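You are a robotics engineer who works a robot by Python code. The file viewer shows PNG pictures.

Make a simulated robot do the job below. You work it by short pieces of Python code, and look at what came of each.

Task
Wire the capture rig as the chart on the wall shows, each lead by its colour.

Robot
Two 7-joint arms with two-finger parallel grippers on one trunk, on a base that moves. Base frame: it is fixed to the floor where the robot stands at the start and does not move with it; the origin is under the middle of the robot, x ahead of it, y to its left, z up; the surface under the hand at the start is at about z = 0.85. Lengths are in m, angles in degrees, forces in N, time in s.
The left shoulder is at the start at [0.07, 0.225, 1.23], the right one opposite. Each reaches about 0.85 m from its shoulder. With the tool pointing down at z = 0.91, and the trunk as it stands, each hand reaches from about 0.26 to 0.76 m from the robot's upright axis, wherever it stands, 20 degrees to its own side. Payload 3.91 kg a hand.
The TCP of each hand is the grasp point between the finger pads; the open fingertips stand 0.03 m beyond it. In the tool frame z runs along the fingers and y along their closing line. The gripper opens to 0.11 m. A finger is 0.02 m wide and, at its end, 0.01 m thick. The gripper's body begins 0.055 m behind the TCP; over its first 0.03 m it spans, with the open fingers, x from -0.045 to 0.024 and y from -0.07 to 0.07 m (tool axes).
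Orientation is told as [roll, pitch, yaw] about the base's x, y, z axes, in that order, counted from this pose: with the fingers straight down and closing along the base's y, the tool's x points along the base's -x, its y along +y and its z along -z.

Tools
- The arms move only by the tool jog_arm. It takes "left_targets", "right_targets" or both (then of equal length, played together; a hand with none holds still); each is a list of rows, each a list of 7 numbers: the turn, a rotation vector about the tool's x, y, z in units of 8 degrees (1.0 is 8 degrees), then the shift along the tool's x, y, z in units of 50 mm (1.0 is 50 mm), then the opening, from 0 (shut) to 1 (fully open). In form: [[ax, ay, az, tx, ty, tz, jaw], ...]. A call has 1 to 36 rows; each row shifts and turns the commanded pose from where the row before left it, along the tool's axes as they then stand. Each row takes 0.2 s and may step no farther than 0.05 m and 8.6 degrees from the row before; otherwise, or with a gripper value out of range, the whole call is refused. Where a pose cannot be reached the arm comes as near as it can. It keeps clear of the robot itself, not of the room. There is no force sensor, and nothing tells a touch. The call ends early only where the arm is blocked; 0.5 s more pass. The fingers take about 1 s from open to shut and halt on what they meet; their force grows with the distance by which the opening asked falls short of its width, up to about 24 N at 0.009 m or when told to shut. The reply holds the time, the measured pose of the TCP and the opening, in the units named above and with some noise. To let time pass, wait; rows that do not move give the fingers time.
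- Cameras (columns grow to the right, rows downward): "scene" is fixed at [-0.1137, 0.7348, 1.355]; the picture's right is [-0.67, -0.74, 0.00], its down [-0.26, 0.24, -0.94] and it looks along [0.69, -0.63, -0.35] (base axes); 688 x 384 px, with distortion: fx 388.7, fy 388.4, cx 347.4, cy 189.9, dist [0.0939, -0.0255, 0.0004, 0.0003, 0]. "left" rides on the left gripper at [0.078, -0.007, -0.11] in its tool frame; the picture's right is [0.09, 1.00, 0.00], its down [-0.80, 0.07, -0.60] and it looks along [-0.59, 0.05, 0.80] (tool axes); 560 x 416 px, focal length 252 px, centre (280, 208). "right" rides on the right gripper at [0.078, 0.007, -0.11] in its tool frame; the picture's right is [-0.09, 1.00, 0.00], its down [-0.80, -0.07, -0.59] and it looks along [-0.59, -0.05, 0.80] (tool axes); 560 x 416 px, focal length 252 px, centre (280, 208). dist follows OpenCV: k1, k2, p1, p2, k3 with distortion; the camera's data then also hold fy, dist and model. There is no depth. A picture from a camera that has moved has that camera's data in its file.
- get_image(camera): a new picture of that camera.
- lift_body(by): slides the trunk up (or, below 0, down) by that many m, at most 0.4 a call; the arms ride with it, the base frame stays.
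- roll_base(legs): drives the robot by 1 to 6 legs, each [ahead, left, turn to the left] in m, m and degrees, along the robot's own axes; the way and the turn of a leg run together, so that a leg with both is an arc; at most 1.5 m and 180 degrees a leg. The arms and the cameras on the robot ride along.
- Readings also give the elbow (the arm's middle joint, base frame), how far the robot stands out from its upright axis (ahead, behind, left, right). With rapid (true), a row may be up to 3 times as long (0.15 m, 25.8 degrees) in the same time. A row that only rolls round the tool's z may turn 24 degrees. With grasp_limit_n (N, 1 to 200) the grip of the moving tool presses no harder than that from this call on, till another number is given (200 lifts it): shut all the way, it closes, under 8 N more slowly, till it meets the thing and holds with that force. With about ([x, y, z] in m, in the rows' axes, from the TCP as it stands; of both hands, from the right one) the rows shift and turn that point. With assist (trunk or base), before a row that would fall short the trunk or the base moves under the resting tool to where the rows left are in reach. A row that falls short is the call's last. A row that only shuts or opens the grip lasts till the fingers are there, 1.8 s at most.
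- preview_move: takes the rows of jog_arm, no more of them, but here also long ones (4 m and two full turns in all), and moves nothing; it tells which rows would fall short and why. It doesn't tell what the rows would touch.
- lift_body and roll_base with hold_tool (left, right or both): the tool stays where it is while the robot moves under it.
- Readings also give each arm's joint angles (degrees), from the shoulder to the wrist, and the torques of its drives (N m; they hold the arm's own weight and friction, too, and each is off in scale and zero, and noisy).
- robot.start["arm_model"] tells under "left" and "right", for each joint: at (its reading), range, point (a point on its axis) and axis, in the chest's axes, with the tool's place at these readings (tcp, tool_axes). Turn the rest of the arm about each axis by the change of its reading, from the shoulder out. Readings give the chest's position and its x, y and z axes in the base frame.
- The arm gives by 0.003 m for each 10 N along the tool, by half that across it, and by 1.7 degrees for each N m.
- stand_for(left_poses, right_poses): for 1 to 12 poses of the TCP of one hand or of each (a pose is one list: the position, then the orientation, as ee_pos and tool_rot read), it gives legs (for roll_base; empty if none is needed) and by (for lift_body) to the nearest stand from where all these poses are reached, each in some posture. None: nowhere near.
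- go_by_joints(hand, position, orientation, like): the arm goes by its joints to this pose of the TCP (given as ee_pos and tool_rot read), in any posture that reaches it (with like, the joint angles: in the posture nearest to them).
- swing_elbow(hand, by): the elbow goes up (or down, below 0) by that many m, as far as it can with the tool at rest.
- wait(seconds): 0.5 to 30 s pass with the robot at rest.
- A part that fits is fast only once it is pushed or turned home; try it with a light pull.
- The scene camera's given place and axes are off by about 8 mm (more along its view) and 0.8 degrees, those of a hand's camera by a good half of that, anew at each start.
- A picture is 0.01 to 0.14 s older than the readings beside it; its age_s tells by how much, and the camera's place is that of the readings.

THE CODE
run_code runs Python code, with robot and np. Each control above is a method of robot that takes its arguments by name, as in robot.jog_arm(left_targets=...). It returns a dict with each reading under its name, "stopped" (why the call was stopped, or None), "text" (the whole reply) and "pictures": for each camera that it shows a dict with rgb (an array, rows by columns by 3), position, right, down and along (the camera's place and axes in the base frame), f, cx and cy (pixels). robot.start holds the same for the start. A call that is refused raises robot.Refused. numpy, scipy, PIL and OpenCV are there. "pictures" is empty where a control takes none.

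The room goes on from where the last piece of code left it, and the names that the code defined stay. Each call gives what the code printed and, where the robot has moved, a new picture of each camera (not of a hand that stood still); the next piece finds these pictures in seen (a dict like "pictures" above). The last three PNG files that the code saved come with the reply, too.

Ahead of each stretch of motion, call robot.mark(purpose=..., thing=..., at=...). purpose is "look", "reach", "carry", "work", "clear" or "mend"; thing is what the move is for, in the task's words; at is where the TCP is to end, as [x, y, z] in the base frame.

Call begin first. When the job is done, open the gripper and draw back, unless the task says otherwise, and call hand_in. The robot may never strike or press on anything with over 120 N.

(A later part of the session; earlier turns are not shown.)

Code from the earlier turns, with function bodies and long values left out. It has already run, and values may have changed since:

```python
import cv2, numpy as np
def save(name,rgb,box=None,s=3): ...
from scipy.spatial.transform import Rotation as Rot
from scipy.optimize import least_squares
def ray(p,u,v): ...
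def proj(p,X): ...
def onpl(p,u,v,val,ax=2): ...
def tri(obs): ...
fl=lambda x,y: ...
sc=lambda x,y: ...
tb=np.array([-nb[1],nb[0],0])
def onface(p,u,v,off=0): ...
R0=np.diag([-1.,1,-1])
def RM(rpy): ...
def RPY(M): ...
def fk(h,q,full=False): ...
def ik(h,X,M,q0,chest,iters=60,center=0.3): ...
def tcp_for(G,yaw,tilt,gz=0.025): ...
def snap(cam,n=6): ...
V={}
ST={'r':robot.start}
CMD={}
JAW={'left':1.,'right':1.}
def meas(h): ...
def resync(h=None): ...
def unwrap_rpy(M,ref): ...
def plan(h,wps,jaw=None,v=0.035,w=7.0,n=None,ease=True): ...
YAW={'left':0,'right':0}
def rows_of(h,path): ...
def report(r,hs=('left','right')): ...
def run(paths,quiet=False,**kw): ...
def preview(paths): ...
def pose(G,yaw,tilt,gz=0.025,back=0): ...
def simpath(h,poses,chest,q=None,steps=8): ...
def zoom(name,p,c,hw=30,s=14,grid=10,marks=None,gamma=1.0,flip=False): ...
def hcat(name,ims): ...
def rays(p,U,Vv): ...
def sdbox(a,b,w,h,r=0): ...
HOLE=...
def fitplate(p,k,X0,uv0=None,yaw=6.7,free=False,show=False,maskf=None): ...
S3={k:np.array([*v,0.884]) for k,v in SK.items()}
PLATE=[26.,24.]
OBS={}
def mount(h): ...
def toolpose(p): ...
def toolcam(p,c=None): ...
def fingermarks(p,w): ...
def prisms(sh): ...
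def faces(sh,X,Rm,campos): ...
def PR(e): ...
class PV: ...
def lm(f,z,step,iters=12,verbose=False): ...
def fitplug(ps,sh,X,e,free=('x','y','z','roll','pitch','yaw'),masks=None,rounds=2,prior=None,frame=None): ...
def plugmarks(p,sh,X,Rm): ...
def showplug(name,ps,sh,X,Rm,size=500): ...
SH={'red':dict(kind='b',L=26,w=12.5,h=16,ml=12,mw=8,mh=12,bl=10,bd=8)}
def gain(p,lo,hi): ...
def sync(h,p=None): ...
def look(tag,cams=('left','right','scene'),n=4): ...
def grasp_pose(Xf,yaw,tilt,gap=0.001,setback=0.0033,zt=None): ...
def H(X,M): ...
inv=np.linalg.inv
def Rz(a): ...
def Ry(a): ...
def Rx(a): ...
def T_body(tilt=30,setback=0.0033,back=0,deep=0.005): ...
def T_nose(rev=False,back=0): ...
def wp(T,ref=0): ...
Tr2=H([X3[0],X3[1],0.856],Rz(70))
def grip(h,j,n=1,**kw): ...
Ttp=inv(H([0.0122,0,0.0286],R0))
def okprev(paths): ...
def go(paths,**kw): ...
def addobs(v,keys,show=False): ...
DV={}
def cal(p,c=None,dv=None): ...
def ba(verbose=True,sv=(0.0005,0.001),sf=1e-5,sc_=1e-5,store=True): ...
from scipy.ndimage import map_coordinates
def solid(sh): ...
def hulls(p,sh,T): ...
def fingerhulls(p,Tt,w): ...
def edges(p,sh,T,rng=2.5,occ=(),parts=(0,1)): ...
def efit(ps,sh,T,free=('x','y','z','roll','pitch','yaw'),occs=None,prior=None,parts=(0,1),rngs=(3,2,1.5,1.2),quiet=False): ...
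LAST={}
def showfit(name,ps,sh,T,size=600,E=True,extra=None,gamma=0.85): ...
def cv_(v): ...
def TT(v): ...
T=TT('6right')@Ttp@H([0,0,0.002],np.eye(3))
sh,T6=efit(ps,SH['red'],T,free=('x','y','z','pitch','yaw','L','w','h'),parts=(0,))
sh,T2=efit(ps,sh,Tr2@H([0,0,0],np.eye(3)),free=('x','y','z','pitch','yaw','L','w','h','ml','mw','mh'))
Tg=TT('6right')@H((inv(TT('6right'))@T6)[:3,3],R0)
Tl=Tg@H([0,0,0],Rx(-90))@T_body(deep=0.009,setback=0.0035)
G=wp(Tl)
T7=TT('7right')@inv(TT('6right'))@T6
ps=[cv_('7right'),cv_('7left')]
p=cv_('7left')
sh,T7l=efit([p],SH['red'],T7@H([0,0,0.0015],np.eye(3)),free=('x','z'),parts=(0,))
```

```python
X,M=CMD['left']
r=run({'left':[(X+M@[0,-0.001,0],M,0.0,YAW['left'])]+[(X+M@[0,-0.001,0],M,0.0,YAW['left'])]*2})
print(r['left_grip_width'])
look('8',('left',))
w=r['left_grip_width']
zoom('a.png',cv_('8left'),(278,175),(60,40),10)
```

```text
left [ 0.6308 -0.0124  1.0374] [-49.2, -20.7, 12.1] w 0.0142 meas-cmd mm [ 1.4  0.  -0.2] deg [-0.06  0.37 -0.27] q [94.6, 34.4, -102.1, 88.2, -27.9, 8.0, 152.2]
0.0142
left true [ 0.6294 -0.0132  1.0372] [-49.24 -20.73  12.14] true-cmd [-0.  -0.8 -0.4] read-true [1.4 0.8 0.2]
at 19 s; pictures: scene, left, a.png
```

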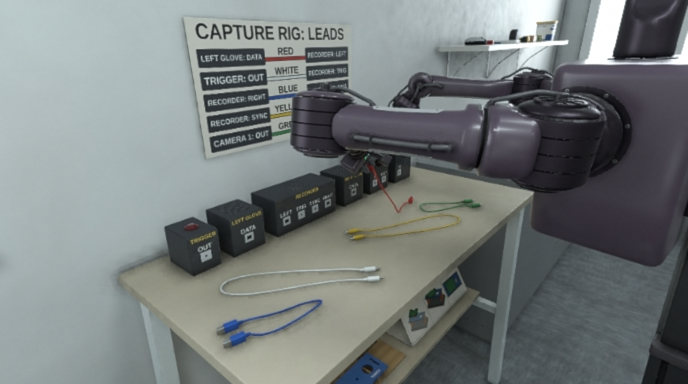

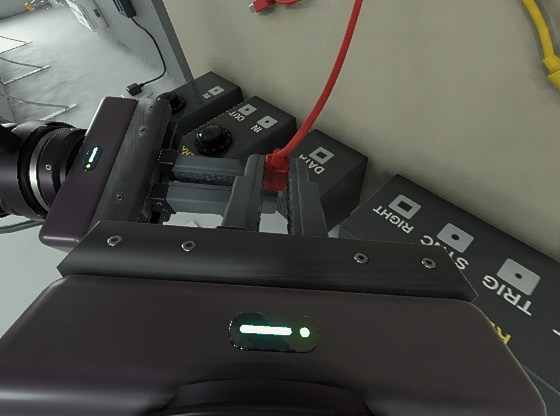

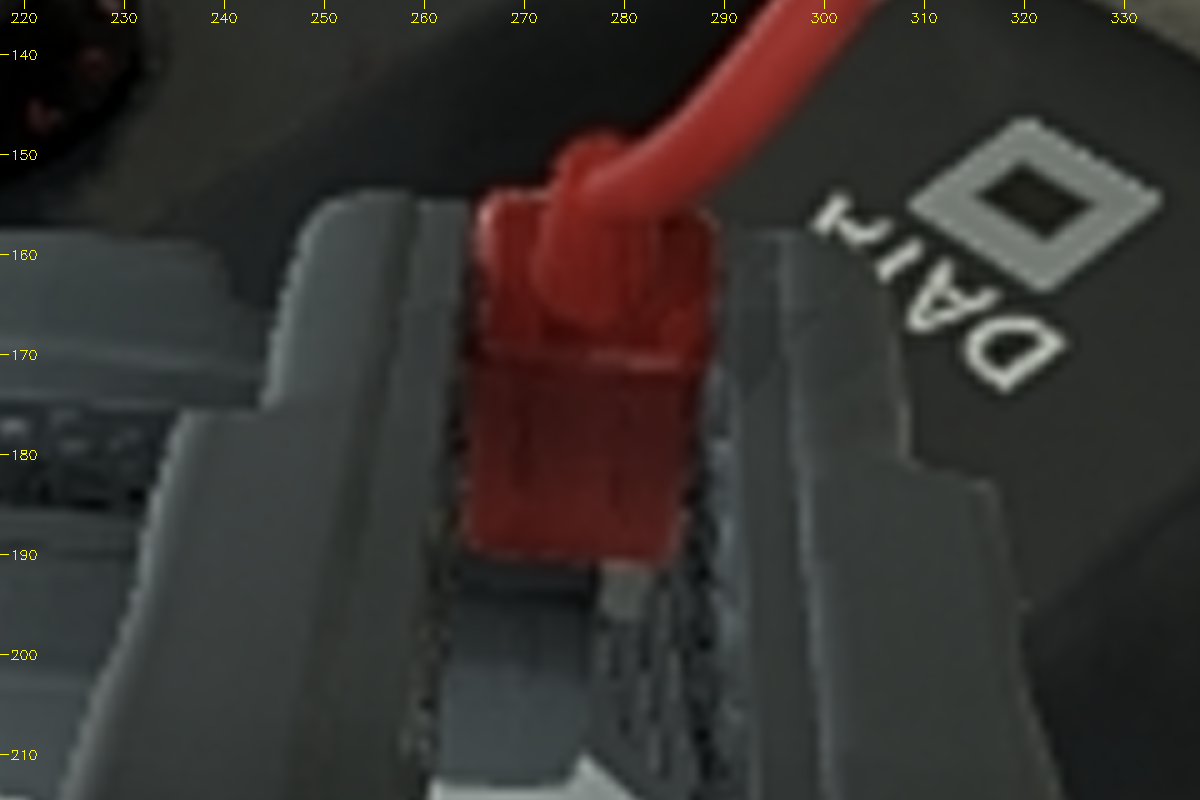

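```python
X,M=CMD['right']
Xb=X-M[:,2]*0.05
robot.mark(purpose='clear',thing='red lead, first plug handed over',at=Xb.tolist())
p1=[(X,M,0.25,YAW['right'])]*2
JAW['right']=0.25
r=go({'right':p1+plan('right',[(Xb,RPY(M))],v=0.02)})
look('9')
ps=[cv_('9right'),cv_('9left')]
Tl=TT('9left');T=Tl@inv(TT('7left'))@T7l@H([0,0,-0.001],np.eye(3))@H([0,0,0],Rx(-90))
SHU=dict(SH['red'],w=15.2,h=12.7,mw=12,mh=8)
occ=[fingerhulls(ps[0],Tl,0.0152),[]]
sh,T9=efit(ps,SHU,T,free=('x','y','z','pitch','ml','mw'),occs=occ)
print(inv(Tl)@T9)
showfit('a.png',ps,sh,T9,800)
```

```text
right [ 0.6578 -0.0906  1.0757] [45.1, -0.4, -9.8] w 0.0281 meas-cmd mm [ 0.4 -3.7  0.1] deg [ 0.03 -0.41  0.2 ] q [92.1, 31.2, -83.7, 60.4, -65.1, 31.2, 137.6]
left true [ 0.6296 -0.013   1.0369] [-49.17 -20.71  12.16] true-cmd [ 0.2 -0.6 -0.7] read-true [1.4 0.7 0.1]
right true [ 0.6576 -0.0892  1.0761] [45.09 -0.36 -9.89] true-cmd [ 0.2 -2.4  0.6] read-true [ 0.2 -1.4 -0.4]
efit x=-2.92(0.31) y=-0.36(0.06) z=1.46(0.10) pitch=1.26(0.52) ml=14.00(0.44) mw=14.07(0.33) n [52, 170] med 0.26
[[-0.8511  0.0067 -0.525  -0.0102]
 [ 0.0091  1.     -0.0019 -0.0004]
 [ 0.525  -0.0064 -0.8511  0.0318]
 [ 0.      0.      0.      1.    ]]
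at 21 s; pictures: scene, right, a.png
```

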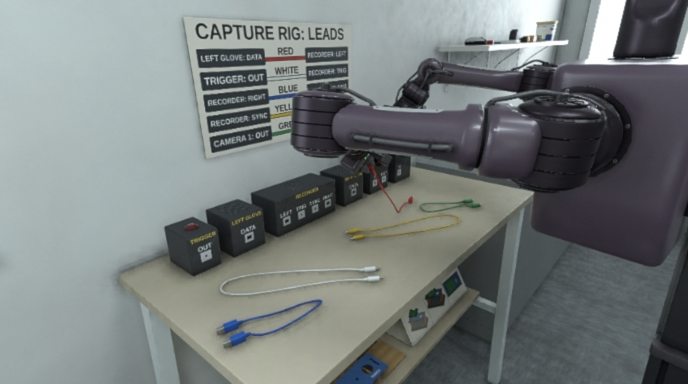

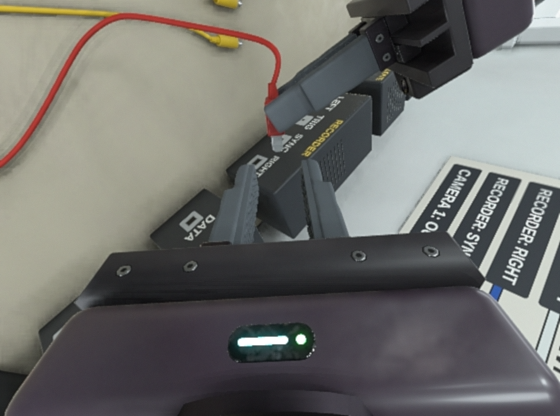

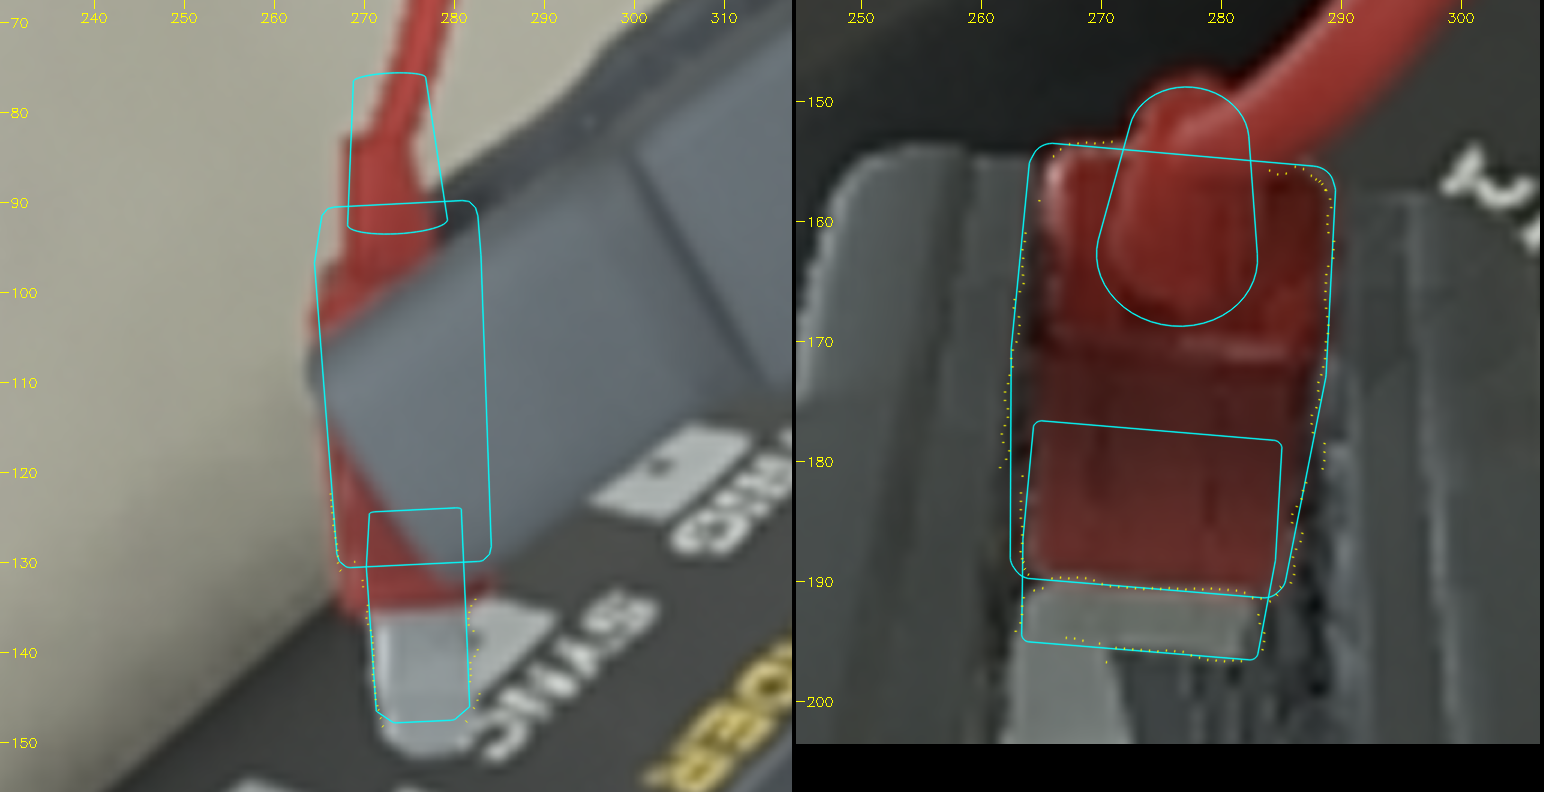

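```python
def mfit(obs,sh,T,free=('x','y','z','pitch'),prior=None):
    """obs: (view, part, pixel, outward normal)"""
    names=['x','y','z','roll','pitch','yaw'];sh0=dict(sh);T0=T.copy()
    def un(z):
        s=dict(sh0);v=np.zeros(6)
        for n,a in zip(free,z):
            if n in names:v[names.index(n)]=a
            else:s[n]=a
        return s,T0@H(v[:3]/1000,PR(v[3:]))
    def f(z):
        s,T=un(z);Hs={};out=[]
        for p,k,q,n in obs:
            if id(p) not in Hs:Hs[id(p)]=hulls64(p,s,T)
            h=Hs[id(p)][k];h2=np.roll(h,-1,0);d=h2-h;l=np.linalg.norm(d,axis=1);nn=np.c_[d[:,1],-d[:,0]]/l[:,None];nn*=np.sign(((h-h.mean(0))*nn).sum(1))[:,None]
            dist=((q-h)*nn).sum(1);ok=nn@np.array(n)/np.linalg.norm(n)>0.6
            out.append(dist[ok].max())
        return np.r_[out,prior(s,T) if prior else [],(z-z0)*0.02]
    z0=np.array([0. if n in names else sh[n] for n in free],float)
    o=least_squares(f,z0);print('mfit',' '.join(f'{n}={a:.2f}' for n,a in zip(free,o.x)),'res',o.fun[:len(obs)].round(1));return un(o.x)
def hulls64(p,sh,T):
    out=[]
    for s in solid(sh):
        uv=proj(p,T[:3,3]+s@T[:3,:3].T);out.append(uv[cv2.convexHull(uv.astype(np.float32),returnPoints=False)[:,0]])
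    return out
a,b=ps
obs=[(a,0,(276,135.3),(0,1)),(a,1,(277,151.7),(0,1)),(a,0,(266.3,125),(-1,0)),(a,0,(263.8,103),(-1,0)),(a,1,(270.8,140),(-1,0)),(a,2,(270,82.5),(0,-1)),
(b,0,(275,190.2),(0,1)),(b,1,(274,195.7),(0,1)),(b,0,(268,153.6),(0,-1)),(b,0,(264.3,180),(-1,0)),(b,0,(286.8,180),(1,0)),(b,2,(277,147.5),(0,-1))]
sh,T9=mfit(obs,SHU,T,free=('x','y','z','pitch','ml','bl'))
print(inv(Tl)@T9)
showfit('a.png',ps,sh,T9,800,E=False);showfit('b.png',ps,SHU,T,800,E=False)
```

```text
mfit x=0.38 y=-0.06 z=0.34 pitch=-1.25 ml=14.07 bl=9.73 res [ 0.9  0.7 -1.5 -1.8 -1.  -1.  -1.  -1.3  0.5 -1.2 -0.6  1.4]
[[-0.8732  0.0067 -0.4873 -0.0125]
 [ 0.009   1.     -0.0023 -0.0001]
 [ 0.4873 -0.0064 -0.8732  0.0345]
 [ 0.      0.      0.      1.    ]]
at 21 s; pictures: a.png, b.png
```

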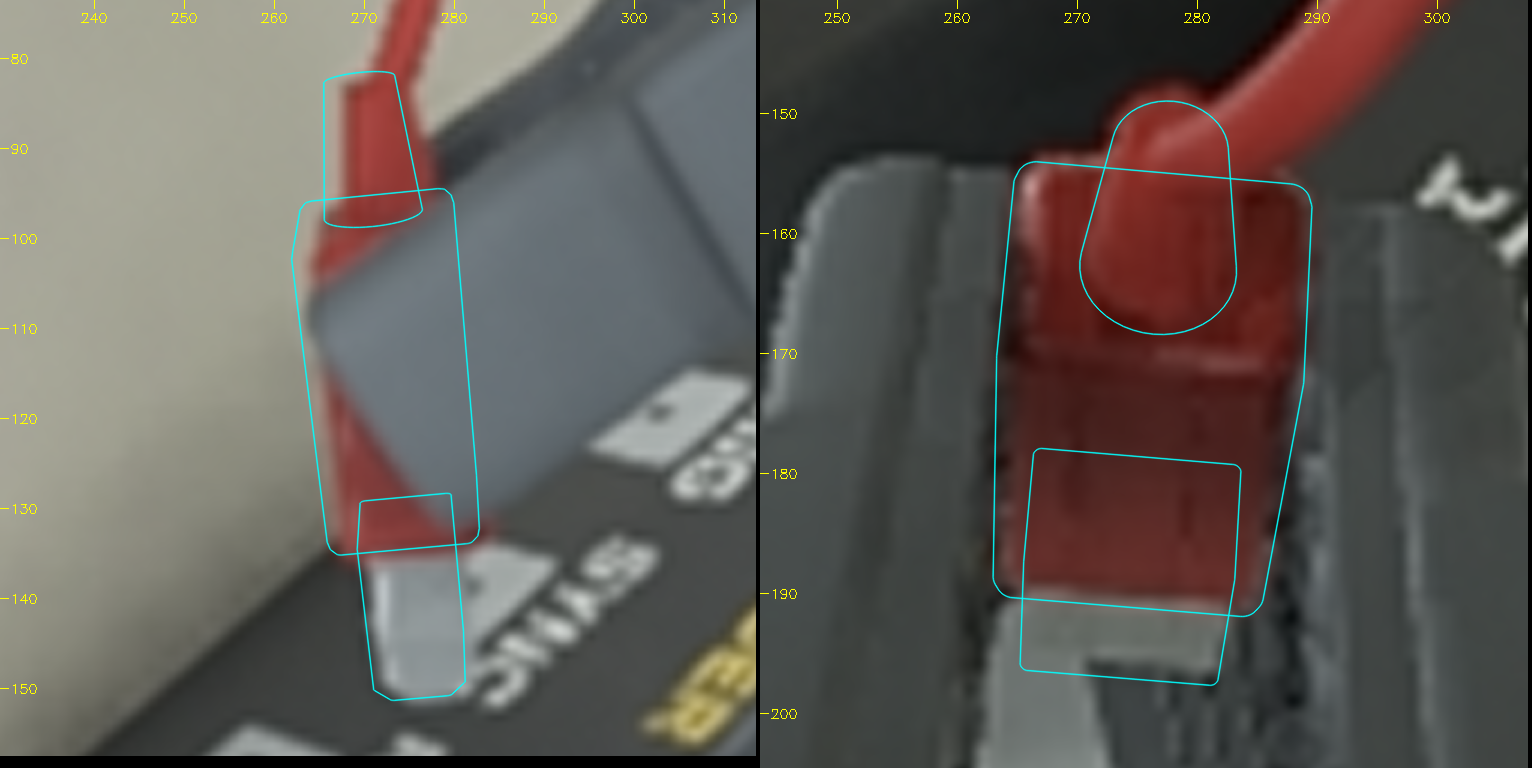

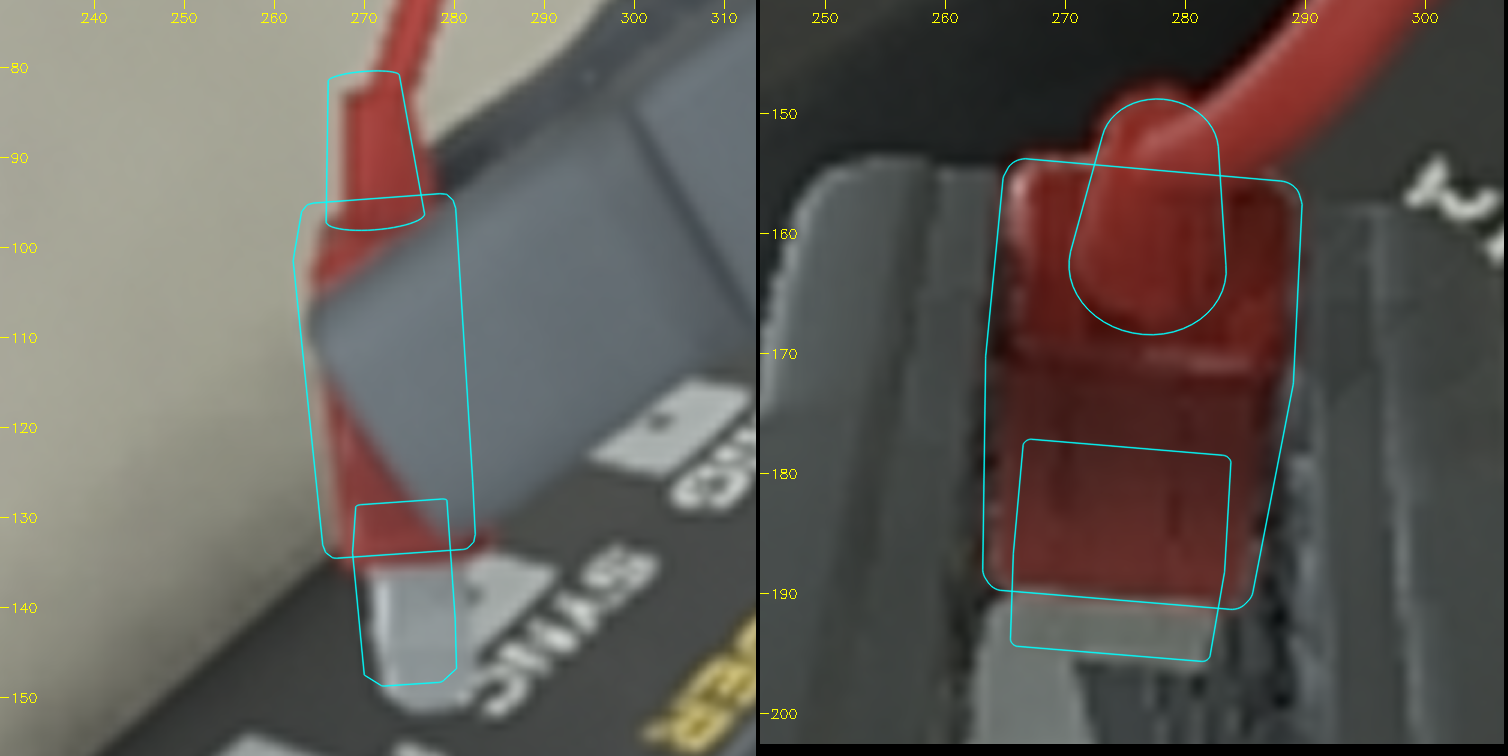

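```python
HELD={'left':H([-0.0121,0,0.0345],(Ry(-30.2)@R0).T)}
print(HELD['left'])
YB=6.7
def Tsock(k,d,lat=0,up=0,pitch=0): return H(S3[k],Rz(YB))@H([d,lat,up],Ry(pitch))   # plug-body front at d along the insertion axis
def held_wp(h,Tp,ref=0): return wp(Tp@inv(HELD[h]),ref)
G=held_wp('left',Tsock('lg',-0.026))
pl=plan('left',[held_wp('left',H((0.685,0.09,1.06),Rz(8)@Rx(-22))),held_wp('left',H((0.69,0.25,1.0),Rz(12)@Rx(-3))),held_wp('left',Tsock('lg',-0.036,-0.004,0.025)),G],v=0.028)
robot.mark(purpose='carry',thing='red lead, first plug, to LEFT GLOVE: DATA',at=G[0].tolist())
r=go({'left':pl})
look('10')
p=cv_('10left')
def sockmarks(p,k,X=None):
    X=S3[k] if X is None else X;out=[]
    def rect(w,h): return np.array([X+tb*a*w/2000+np.array([0,0,b*h/2000]) for a,b in((-1,-1),(1,-1),(1,1),(-1,1),(-1,-1))])
    out.append((proj(p,rect(*PLATE)),(0,255,0)))
    if len(HOLE[k])==2: out.append((proj(p,rect(*HOLE[k])),(0,255,0)))
    else: a=np.linspace(0,2*np.pi,25);out.append((proj(p,X+np.outer(np.cos(a),tb)*HOLE[k][0]/2000+np.outer(np.sin(a),[0,0,1])*HOLE[k][0]/2000),(0,255,0)))
    return out
def hm(p,sh,T): return [(np.vstack([h,h[:1]]),(0,255,255)) for h in hulls(p,sh,T)]
T=TT('10left')@HELD['left']
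hcat('a.png',[zoom(None,p,(276,185),(30,42),12,marks=sockmarks(p,'lg')+hm(p,SHU,T),gamma=0.8),zoom(None,p,(276,185),(30,42),12,gamma=0.8)])
save('b.png',V['10scene']['rgb'],(170,130,500,300),4)
```

```text
[[-0.8643  0.     -0.503  -0.0121]
 [ 0.      1.      0.      0.    ]
 [ 0.503   0.     -0.8643  0.0345]
 [ 0.      0.      0.      1.    ]]
left [0.6742 0.3107 0.912 ] [-0.1, -30.4, 6.7] w 0.0142 meas-cmd mm [ 1.3 -1.7 -0.4] deg [-0.06 -0.21 -0.05] q [98.6, 42.9, -121.1, 76.4, -43.9, -8.5, 131.7]
left true [0.6732 0.3117 0.9116] [ -0.19 -30.3    6.89] true-cmd [ 0.3 -0.6 -0.8] read-true [ 1.  -1.   0.4]
right true [ 0.6576 -0.0891  1.0748] [45.1  -0.34 -9.91] true-cmd [ 0.2 -2.3 -0.8] read-true [-0.6  0.3  0.5]
at 25 s; pictures: scene, left, a.png, b.png
```

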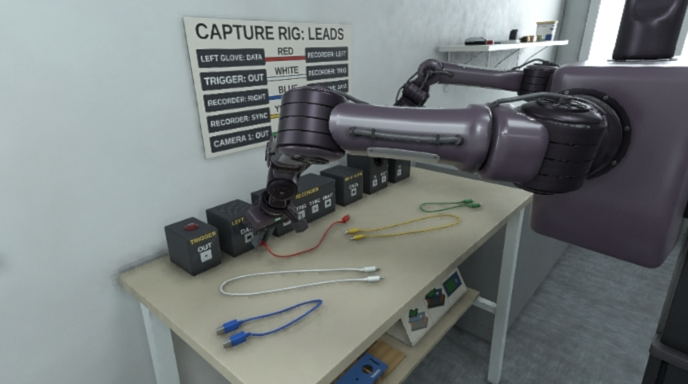

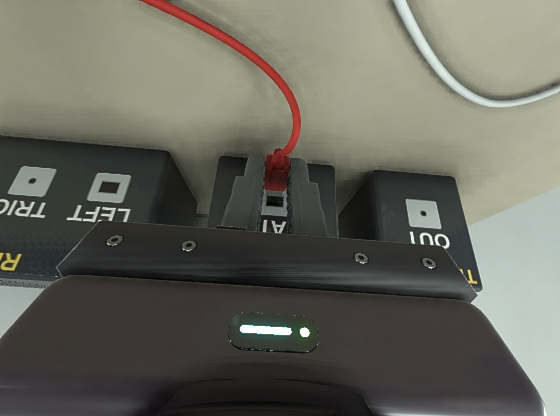

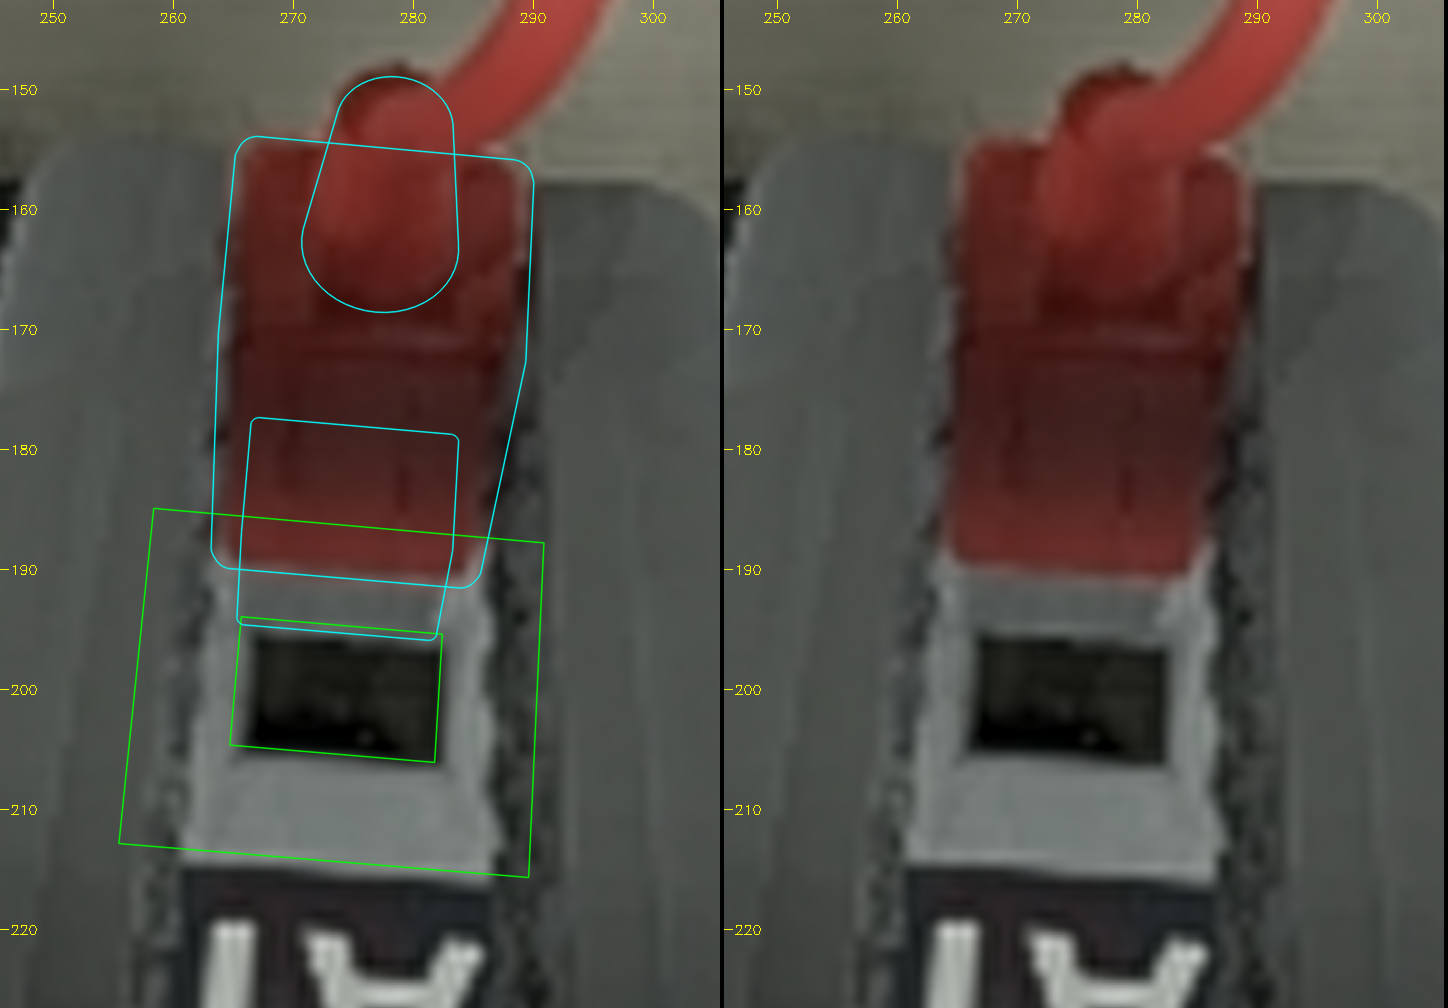

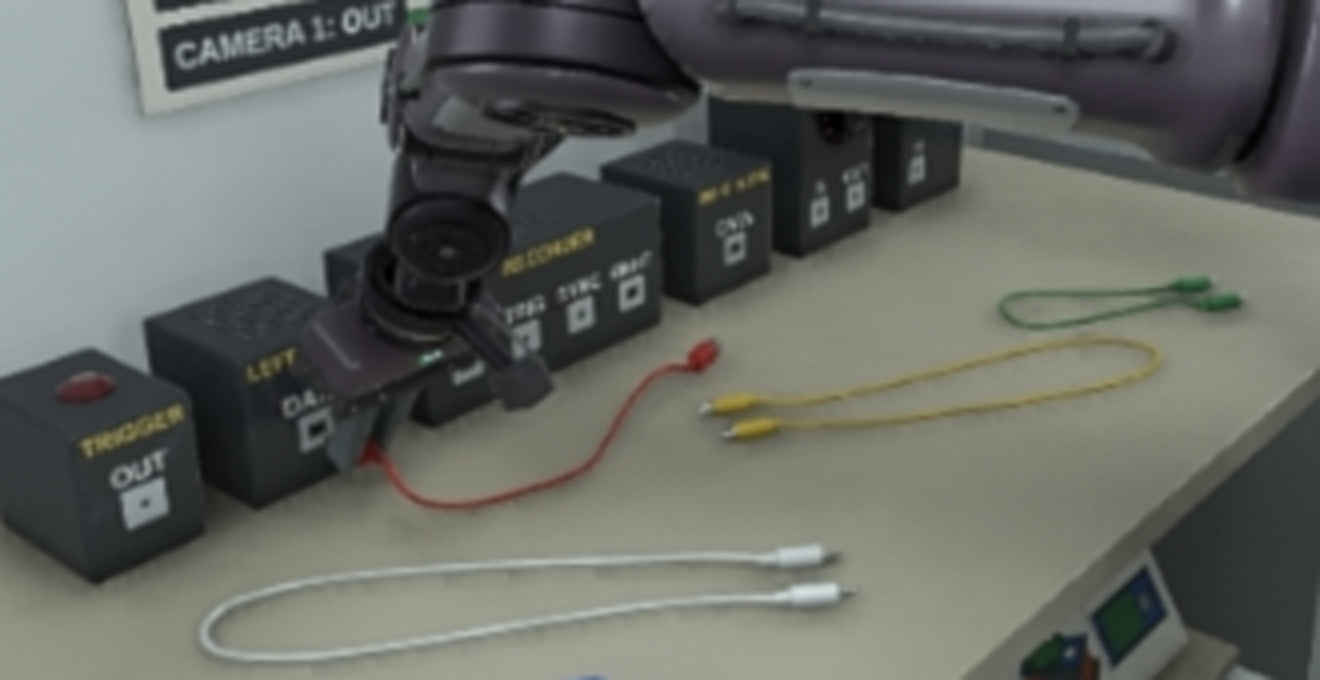

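```python
def localize(v,keys,extra=(),store=True):
    p=cal(V[v]);ob=[]
    for k in keys:
        u,z,rms=fitplate(p,k,S3[k],yaw=YB);good=rms<11 and abs(z[2]-1.01)<0.05
        if good:
            ob.append((S3[k],u,0.1))
            if store: OBS[v,k]=(u,0.08)
        else: print('reject',k,z.round(2),round(rms,1))
    ob+=list(extra)
    def f(d):
        q=cal(V[v],dv=d);return np.r_[np.concatenate([(proj(q,X)-u)/s for X,u,s in ob]),d[:3]/0.0008,d[3:]/0.001]
    o=least_squares(f,np.zeros(6),x_scale=0.001);DV[v]=o.x
    print('loc',v,(o.x[:3]*1000).round(2),np.degrees(o.x[3:]).round(2),'res',o.fun[:2*len(ob)].round(1))
def TT(v):
    X,M=toolpose(V[v]);d=DV.get(v)
    if d is None: return H(X,M)
    Q=Rot.from_rotvec(d[3:]).as_matrix();c=V[v]['position'];return H(c+d[:3]+Q@(X-c),Q@M)
def rel(v,k,sh,h=None):
    h=h or V[v]['cam'];T=inv(H(S3[k],Rz(YB)))@TT(v)@HELD[h];tip=T[:3,3]+T[:3,0]*sh['ml']/1000
    print('front',(T[:3,3]*1000).round(2),'tip',(tip*1000).round(2),'rpy',Rot.from_matrix(T[:3,:3]).as_euler('xyz',degrees=True).round(2));return T,tip
localize('10left',['rl','rt','to'])
p=cv_('10left')
SHU.update(ml=13,w=14.6,h=12.7)
T=TT('10left')@HELD['left']
sh,T=mfit([(p,0,(275,190.3),(0,1)),(p,0,(268,154),(0,-1)),(p,0,(264.3,186),(-1,0)),(p,0,(286,186),(1,0)),(p,0,(265.5,158),(-1,0)),(p,0,(289.3,160),(1,0))],SHU,T,free=('x','y','w'))
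HELD['left']=inv(TT('10left'))@T
rel('10left','lg',SHU)
hcat('a.png',[zoom(None,p,(276,185),(30,42),12,marks=sockmarks(p,'lg')+hm(p,SHU,T),gamma=0.8)])
```

```text
loc 10left [-1.38 -0.7   0.  ] [ 0.08  0.02 -0.11] res [ 0.9 -0.5 -0.8 -0.2 -0.2  0.6]
mfit x=-0.21 y=0.11 w=14.31 res [-0.3 -0.2 -0.3  0.1  0.3 -0.1]
front [-27.42  -1.3   -0.74] tip [-14.42  -1.3   -0.72] rpy [-0.09 -0.09 -0.02]
at 25 s; pictures: a.png
```

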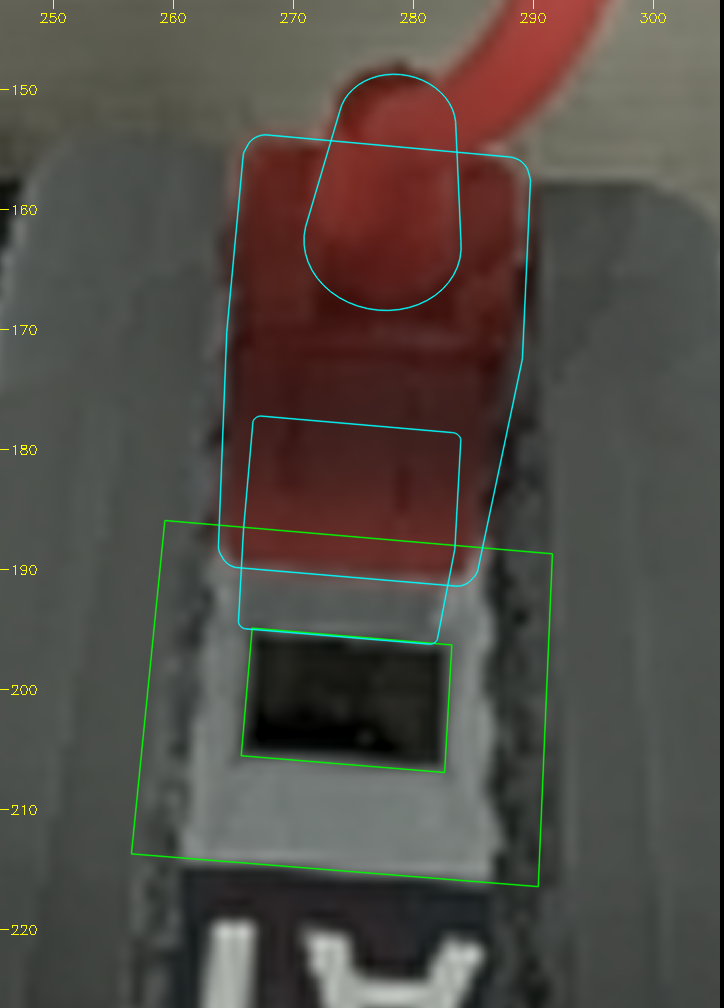

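```python
def nudge(h,d,n=2,jaw=None,rot=None,hold=0):
    """shift by d (mm) along the socket axes: in, left, up"""
    X,M=CMD[h];D=Rz(YB)@np.array(d,float)/1000;j=JAW[h] if jaw is None else jaw
    path=[(X+D*(i+1)/n,M,j,YAW[h]) for i in range(n)]
    return run({h:path+[path[-1]]*hold})
robot.mark(purpose='work',thing='red plug into LEFT GLOVE: DATA',at=held_wp('left',Tsock('lg',0))[0].tolist())
nudge('left',[12,1.3,0.7],2)
look('11',('left',))
localize('11left',['rl','rt','to']);rel('11left','lg',SHU)
p=cv_('11left');T=TT('11left')@HELD['left']
hcat('a.png',[zoom(None,p,(276,185),(30,42),12,marks=sockmarks(p,'lg')+hm(p,SHU,T),gamma=0.8),zoom(None,p,(276,185),(30,42),12,gamma=0.8)])
```

```text
left [0.6844 0.3142 0.9121] [-0.1, -30.4, 6.7] w 0.0142 meas-cmd mm [-0.3 -0.9 -1. ] deg [-0.06 -0.21 -0.05] q [97.8, 41.4, -120.7, 73.0, -43.7, -7.1, 130.7]
left true [0.6835 0.3158 0.9109] [ -0.11 -30.36   6.87] true-cmd [-1.2  0.7 -2.2] read-true [ 0.9 -1.6  1.2]
loc 11left [-1.03 -2.    0.66] [ 0.03  0.   -0.14] res [ 0.9 -0.2 -0.9 -0.2 -0.3  0.4]
front [-16.44   0.05  -0.8 ] tip [-3.44  0.05 -0.76] rpy [-0.07 -0.17 -0.03]
at 26 s; pictures: scene, left, a.png
```

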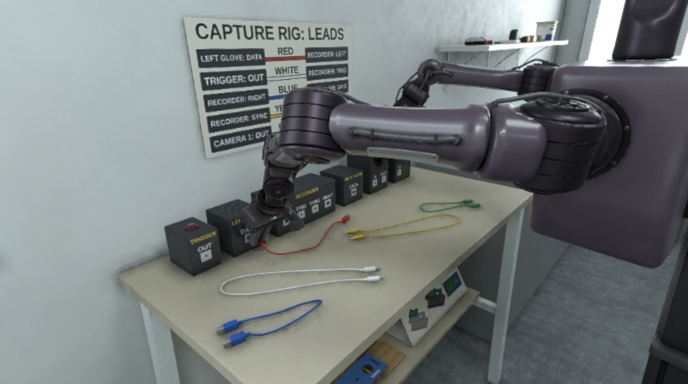

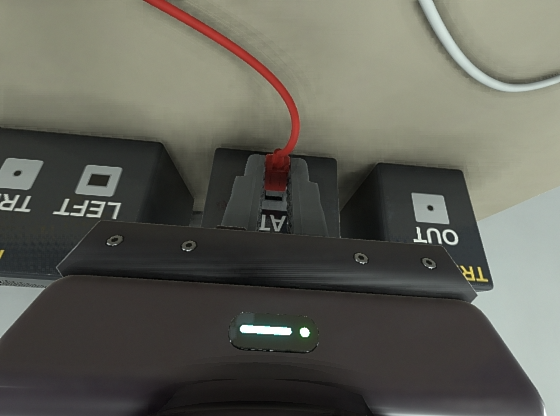

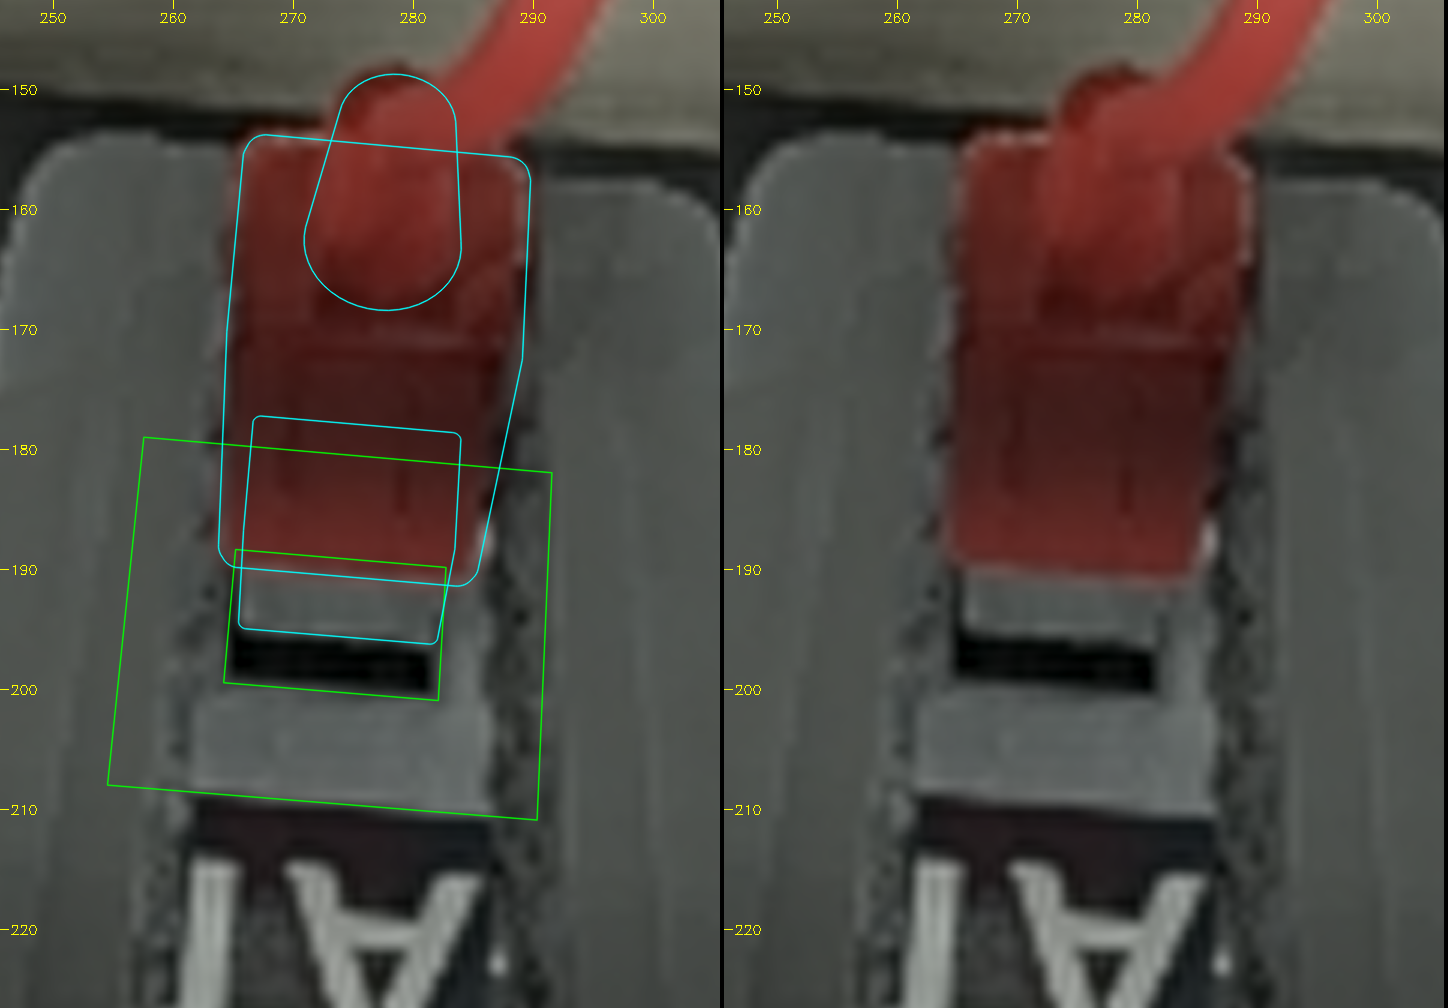

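```python
X,M=CMD['left'];B=Rz(YB)
path=[(X+B@np.array(d)/1000,M,0.0,YAW['left']) for d in([2,0,0.7],[6,0,0.7],[10,0,0.7],[14,0,0.7],[17.5,0,0.7])]
q0=ST['r']['left_joint torques']
r=run({'left':path});print(q0,r['left_joint torques'])
def check(tag,h,k,keys,sh,c=(276,185)):
    look(tag,(h,));v=tag+h
    localize(v,keys,store=False);out=rel(v,k,sh)
    p=cv_(v);T=TT(v)@HELD[h]
    hcat('a.png',[zoom(None,p,c,(30,42),10,marks=sockmarks(p,k)+hm(p,sh,T),gamma=0.7),zoom(None,p,c,(30,42),10,gamma=0.7)]);return out
check('12','left','lg',['rl','to'],SHU)
```

```text
left [0.6984 0.3162 0.9141] [0.0, -29.5, 6.6] w 0.0142 meas-cmd mm [-3.7 -0.9  0.3] deg [-0.08  0.7  -0.1 ] q [96.7, 38.3, -120.1, 67.0, -44.3, -3.9, 129.1]
[19.4, -0.94, 7.66, -2.32, 0.93, -0.33, 0.18] [22.1, -0.76, 8.36, -4.87, 2.43, -1.36, 0.15]
left true [0.6984 0.3168 0.9134] [  0.05 -29.68   6.64] true-cmd [-3.7 -0.3 -0.4] read-true [-0.  -0.6  0.7]
loc 12left [-1.69 -1.57  0.25] [ 0.03  0.01 -0.05] res [-0.2 -0.3  0.   0.2]
front [-2.47  0.08  0.98] tip [10.53  0.06  0.86] rpy [ 0.08  0.53 -0.09]
at 27 s; pictures: scene, left, a.png
```

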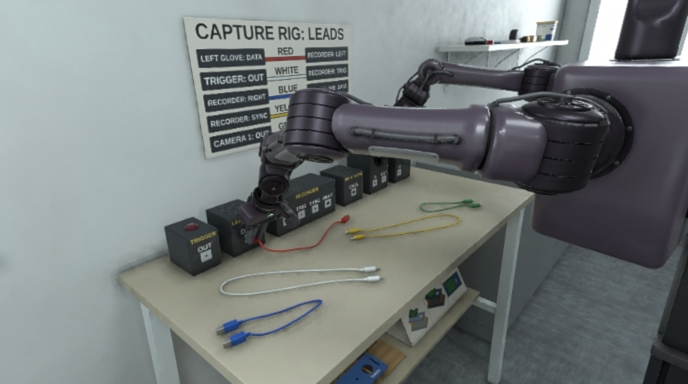

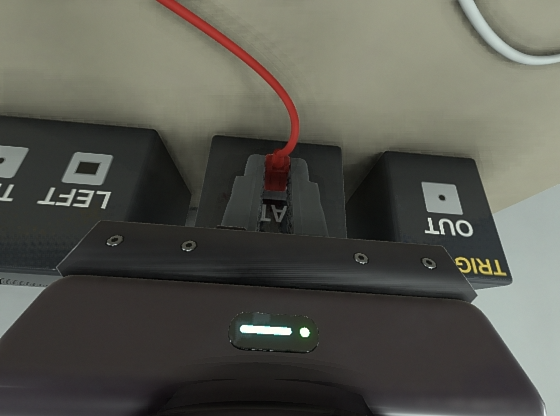

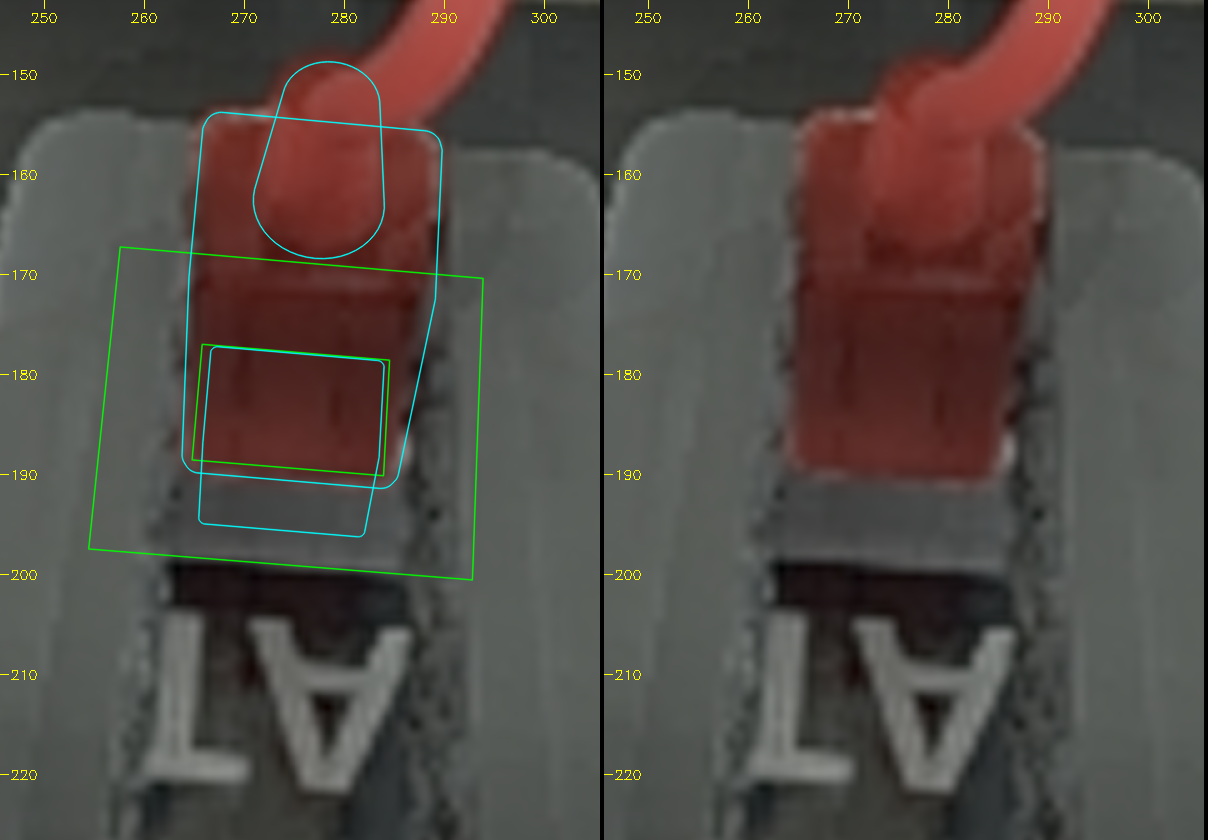

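```python
def force(h,tau0,r=None):
    r=r or ST['r'];q=r[h+'_joint angles'];x,m,ps,ax=fk(h,q,True);x=x+m[:,2]*0.028
    J=np.cross(ax,x-ps);W=np.array([.3,.3,.3,.5,1,1,1])
    F=np.linalg.lstsq(J*W[:,None],(np.array(r[h+'_joint torques'])-tau0)*W,rcond=None)[0]
    F=np.array(r['chest axes']).T@F
    return (Rz(YB).T@F).round(1)
print(force('left',q0))
nudge('left',[3,0,0],1,hold=1);print(force('left',q0))
check('13','left','lg',['rl','to'],SHU)
```

```text
[ 8.5  0.8 -0.5]
left [0.6987 0.3163 0.9142] [0.1, -29.5, 6.6] w 0.0142 meas-cmd mm [-6.4 -1.2  0.4] deg [ 0.01  0.71 -0.05] q [96.5, 38.0, -120.0, 66.4, -44.4, -3.5, 128.9]
[12.3  1.3 -1.1]
left true [0.6975 0.3164 0.9136] [ -0.   -29.56   6.58] true-cmd [-7.5 -1.1 -0.3] read-true [ 1.2 -0.1  0.6]
loc 13left [-0.45 -0.99  0.17] [ 0.06  0.01 -0.06] res [-0.1 -0.4 -0.   0.4]
front [-2.13  0.15  1.01] tip [10.86  0.11  0.86] rpy [ 0.06  0.64 -0.18]
at 28 s; pictures: scene, a.png
```

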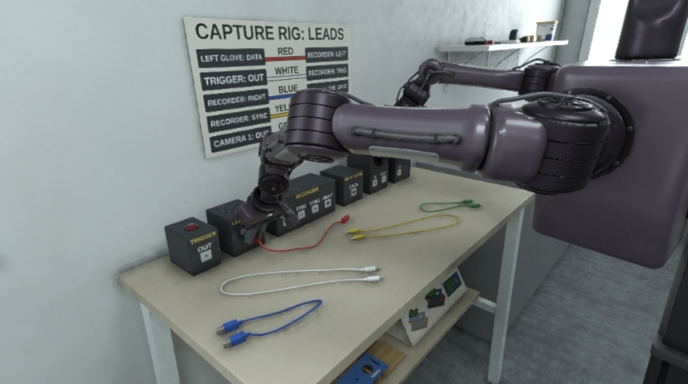

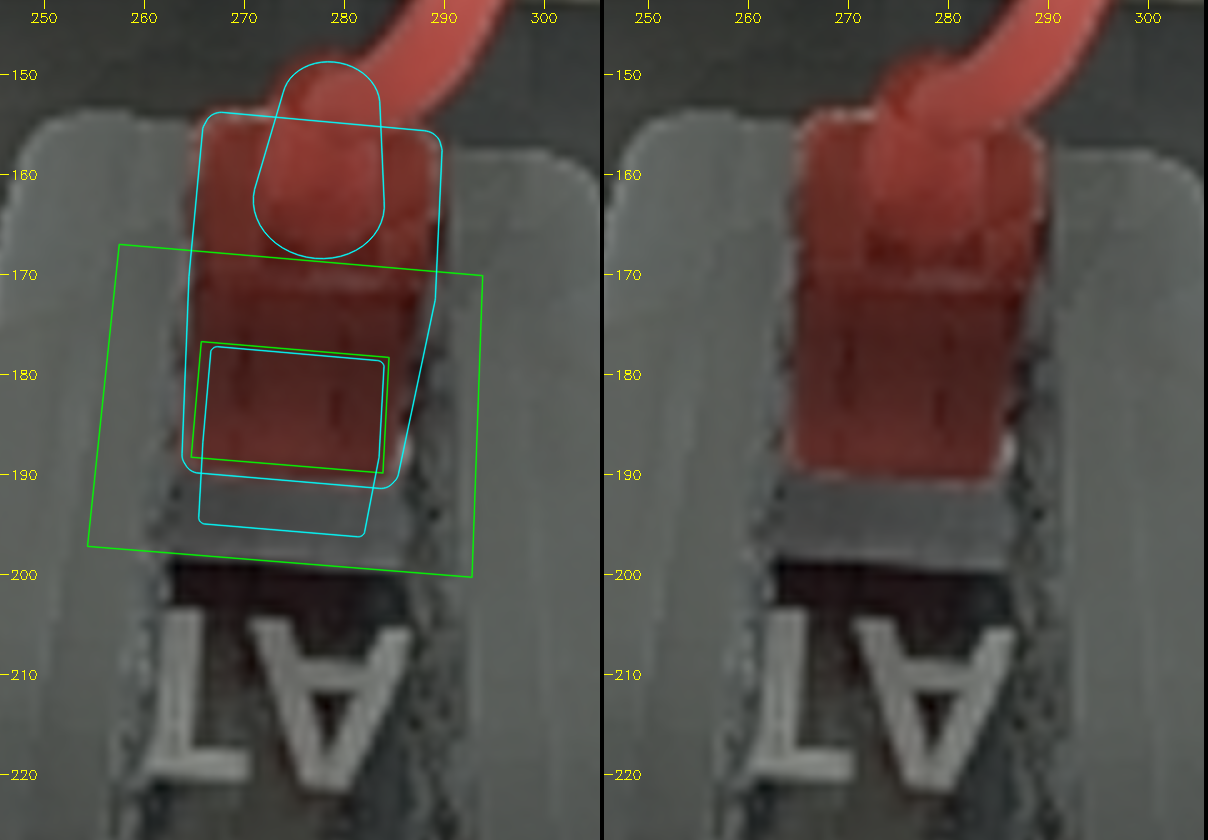

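```python
nudge('left',[5,0,0],1,hold=1);print(force('left',q0))
check('14','left','lg',['rl','to'],SHU)
```

```text
left [0.6995 0.314  0.9137] [0.2, -29.0, 6.6] w 0.0142 meas-cmd mm [-10.5  -4.   -0.1] deg [ 0.03  1.21 -0.  ] q [96.2, 37.0, -119.9, 64.7, -45.0, -2.6, 128.6]
[21.3  0.4 -2.7]
left true [0.6989 0.3158 0.9135] [  0.15 -28.98   6.54] true-cmd [-11.1  -2.2  -0.4] read-true [ 0.6 -1.8  0.2]
loc 14left [-1.49 -0.52  0.63] [ 0.02  0.01 -0.02] res [-0.1 -0.2  0.1  0.2]
front [-2.05  0.13  1.06] tip [10.95  0.11  0.78] rpy [ 0.15  1.23 -0.1 ]
at 28 s; pictures: scene, a.png
```

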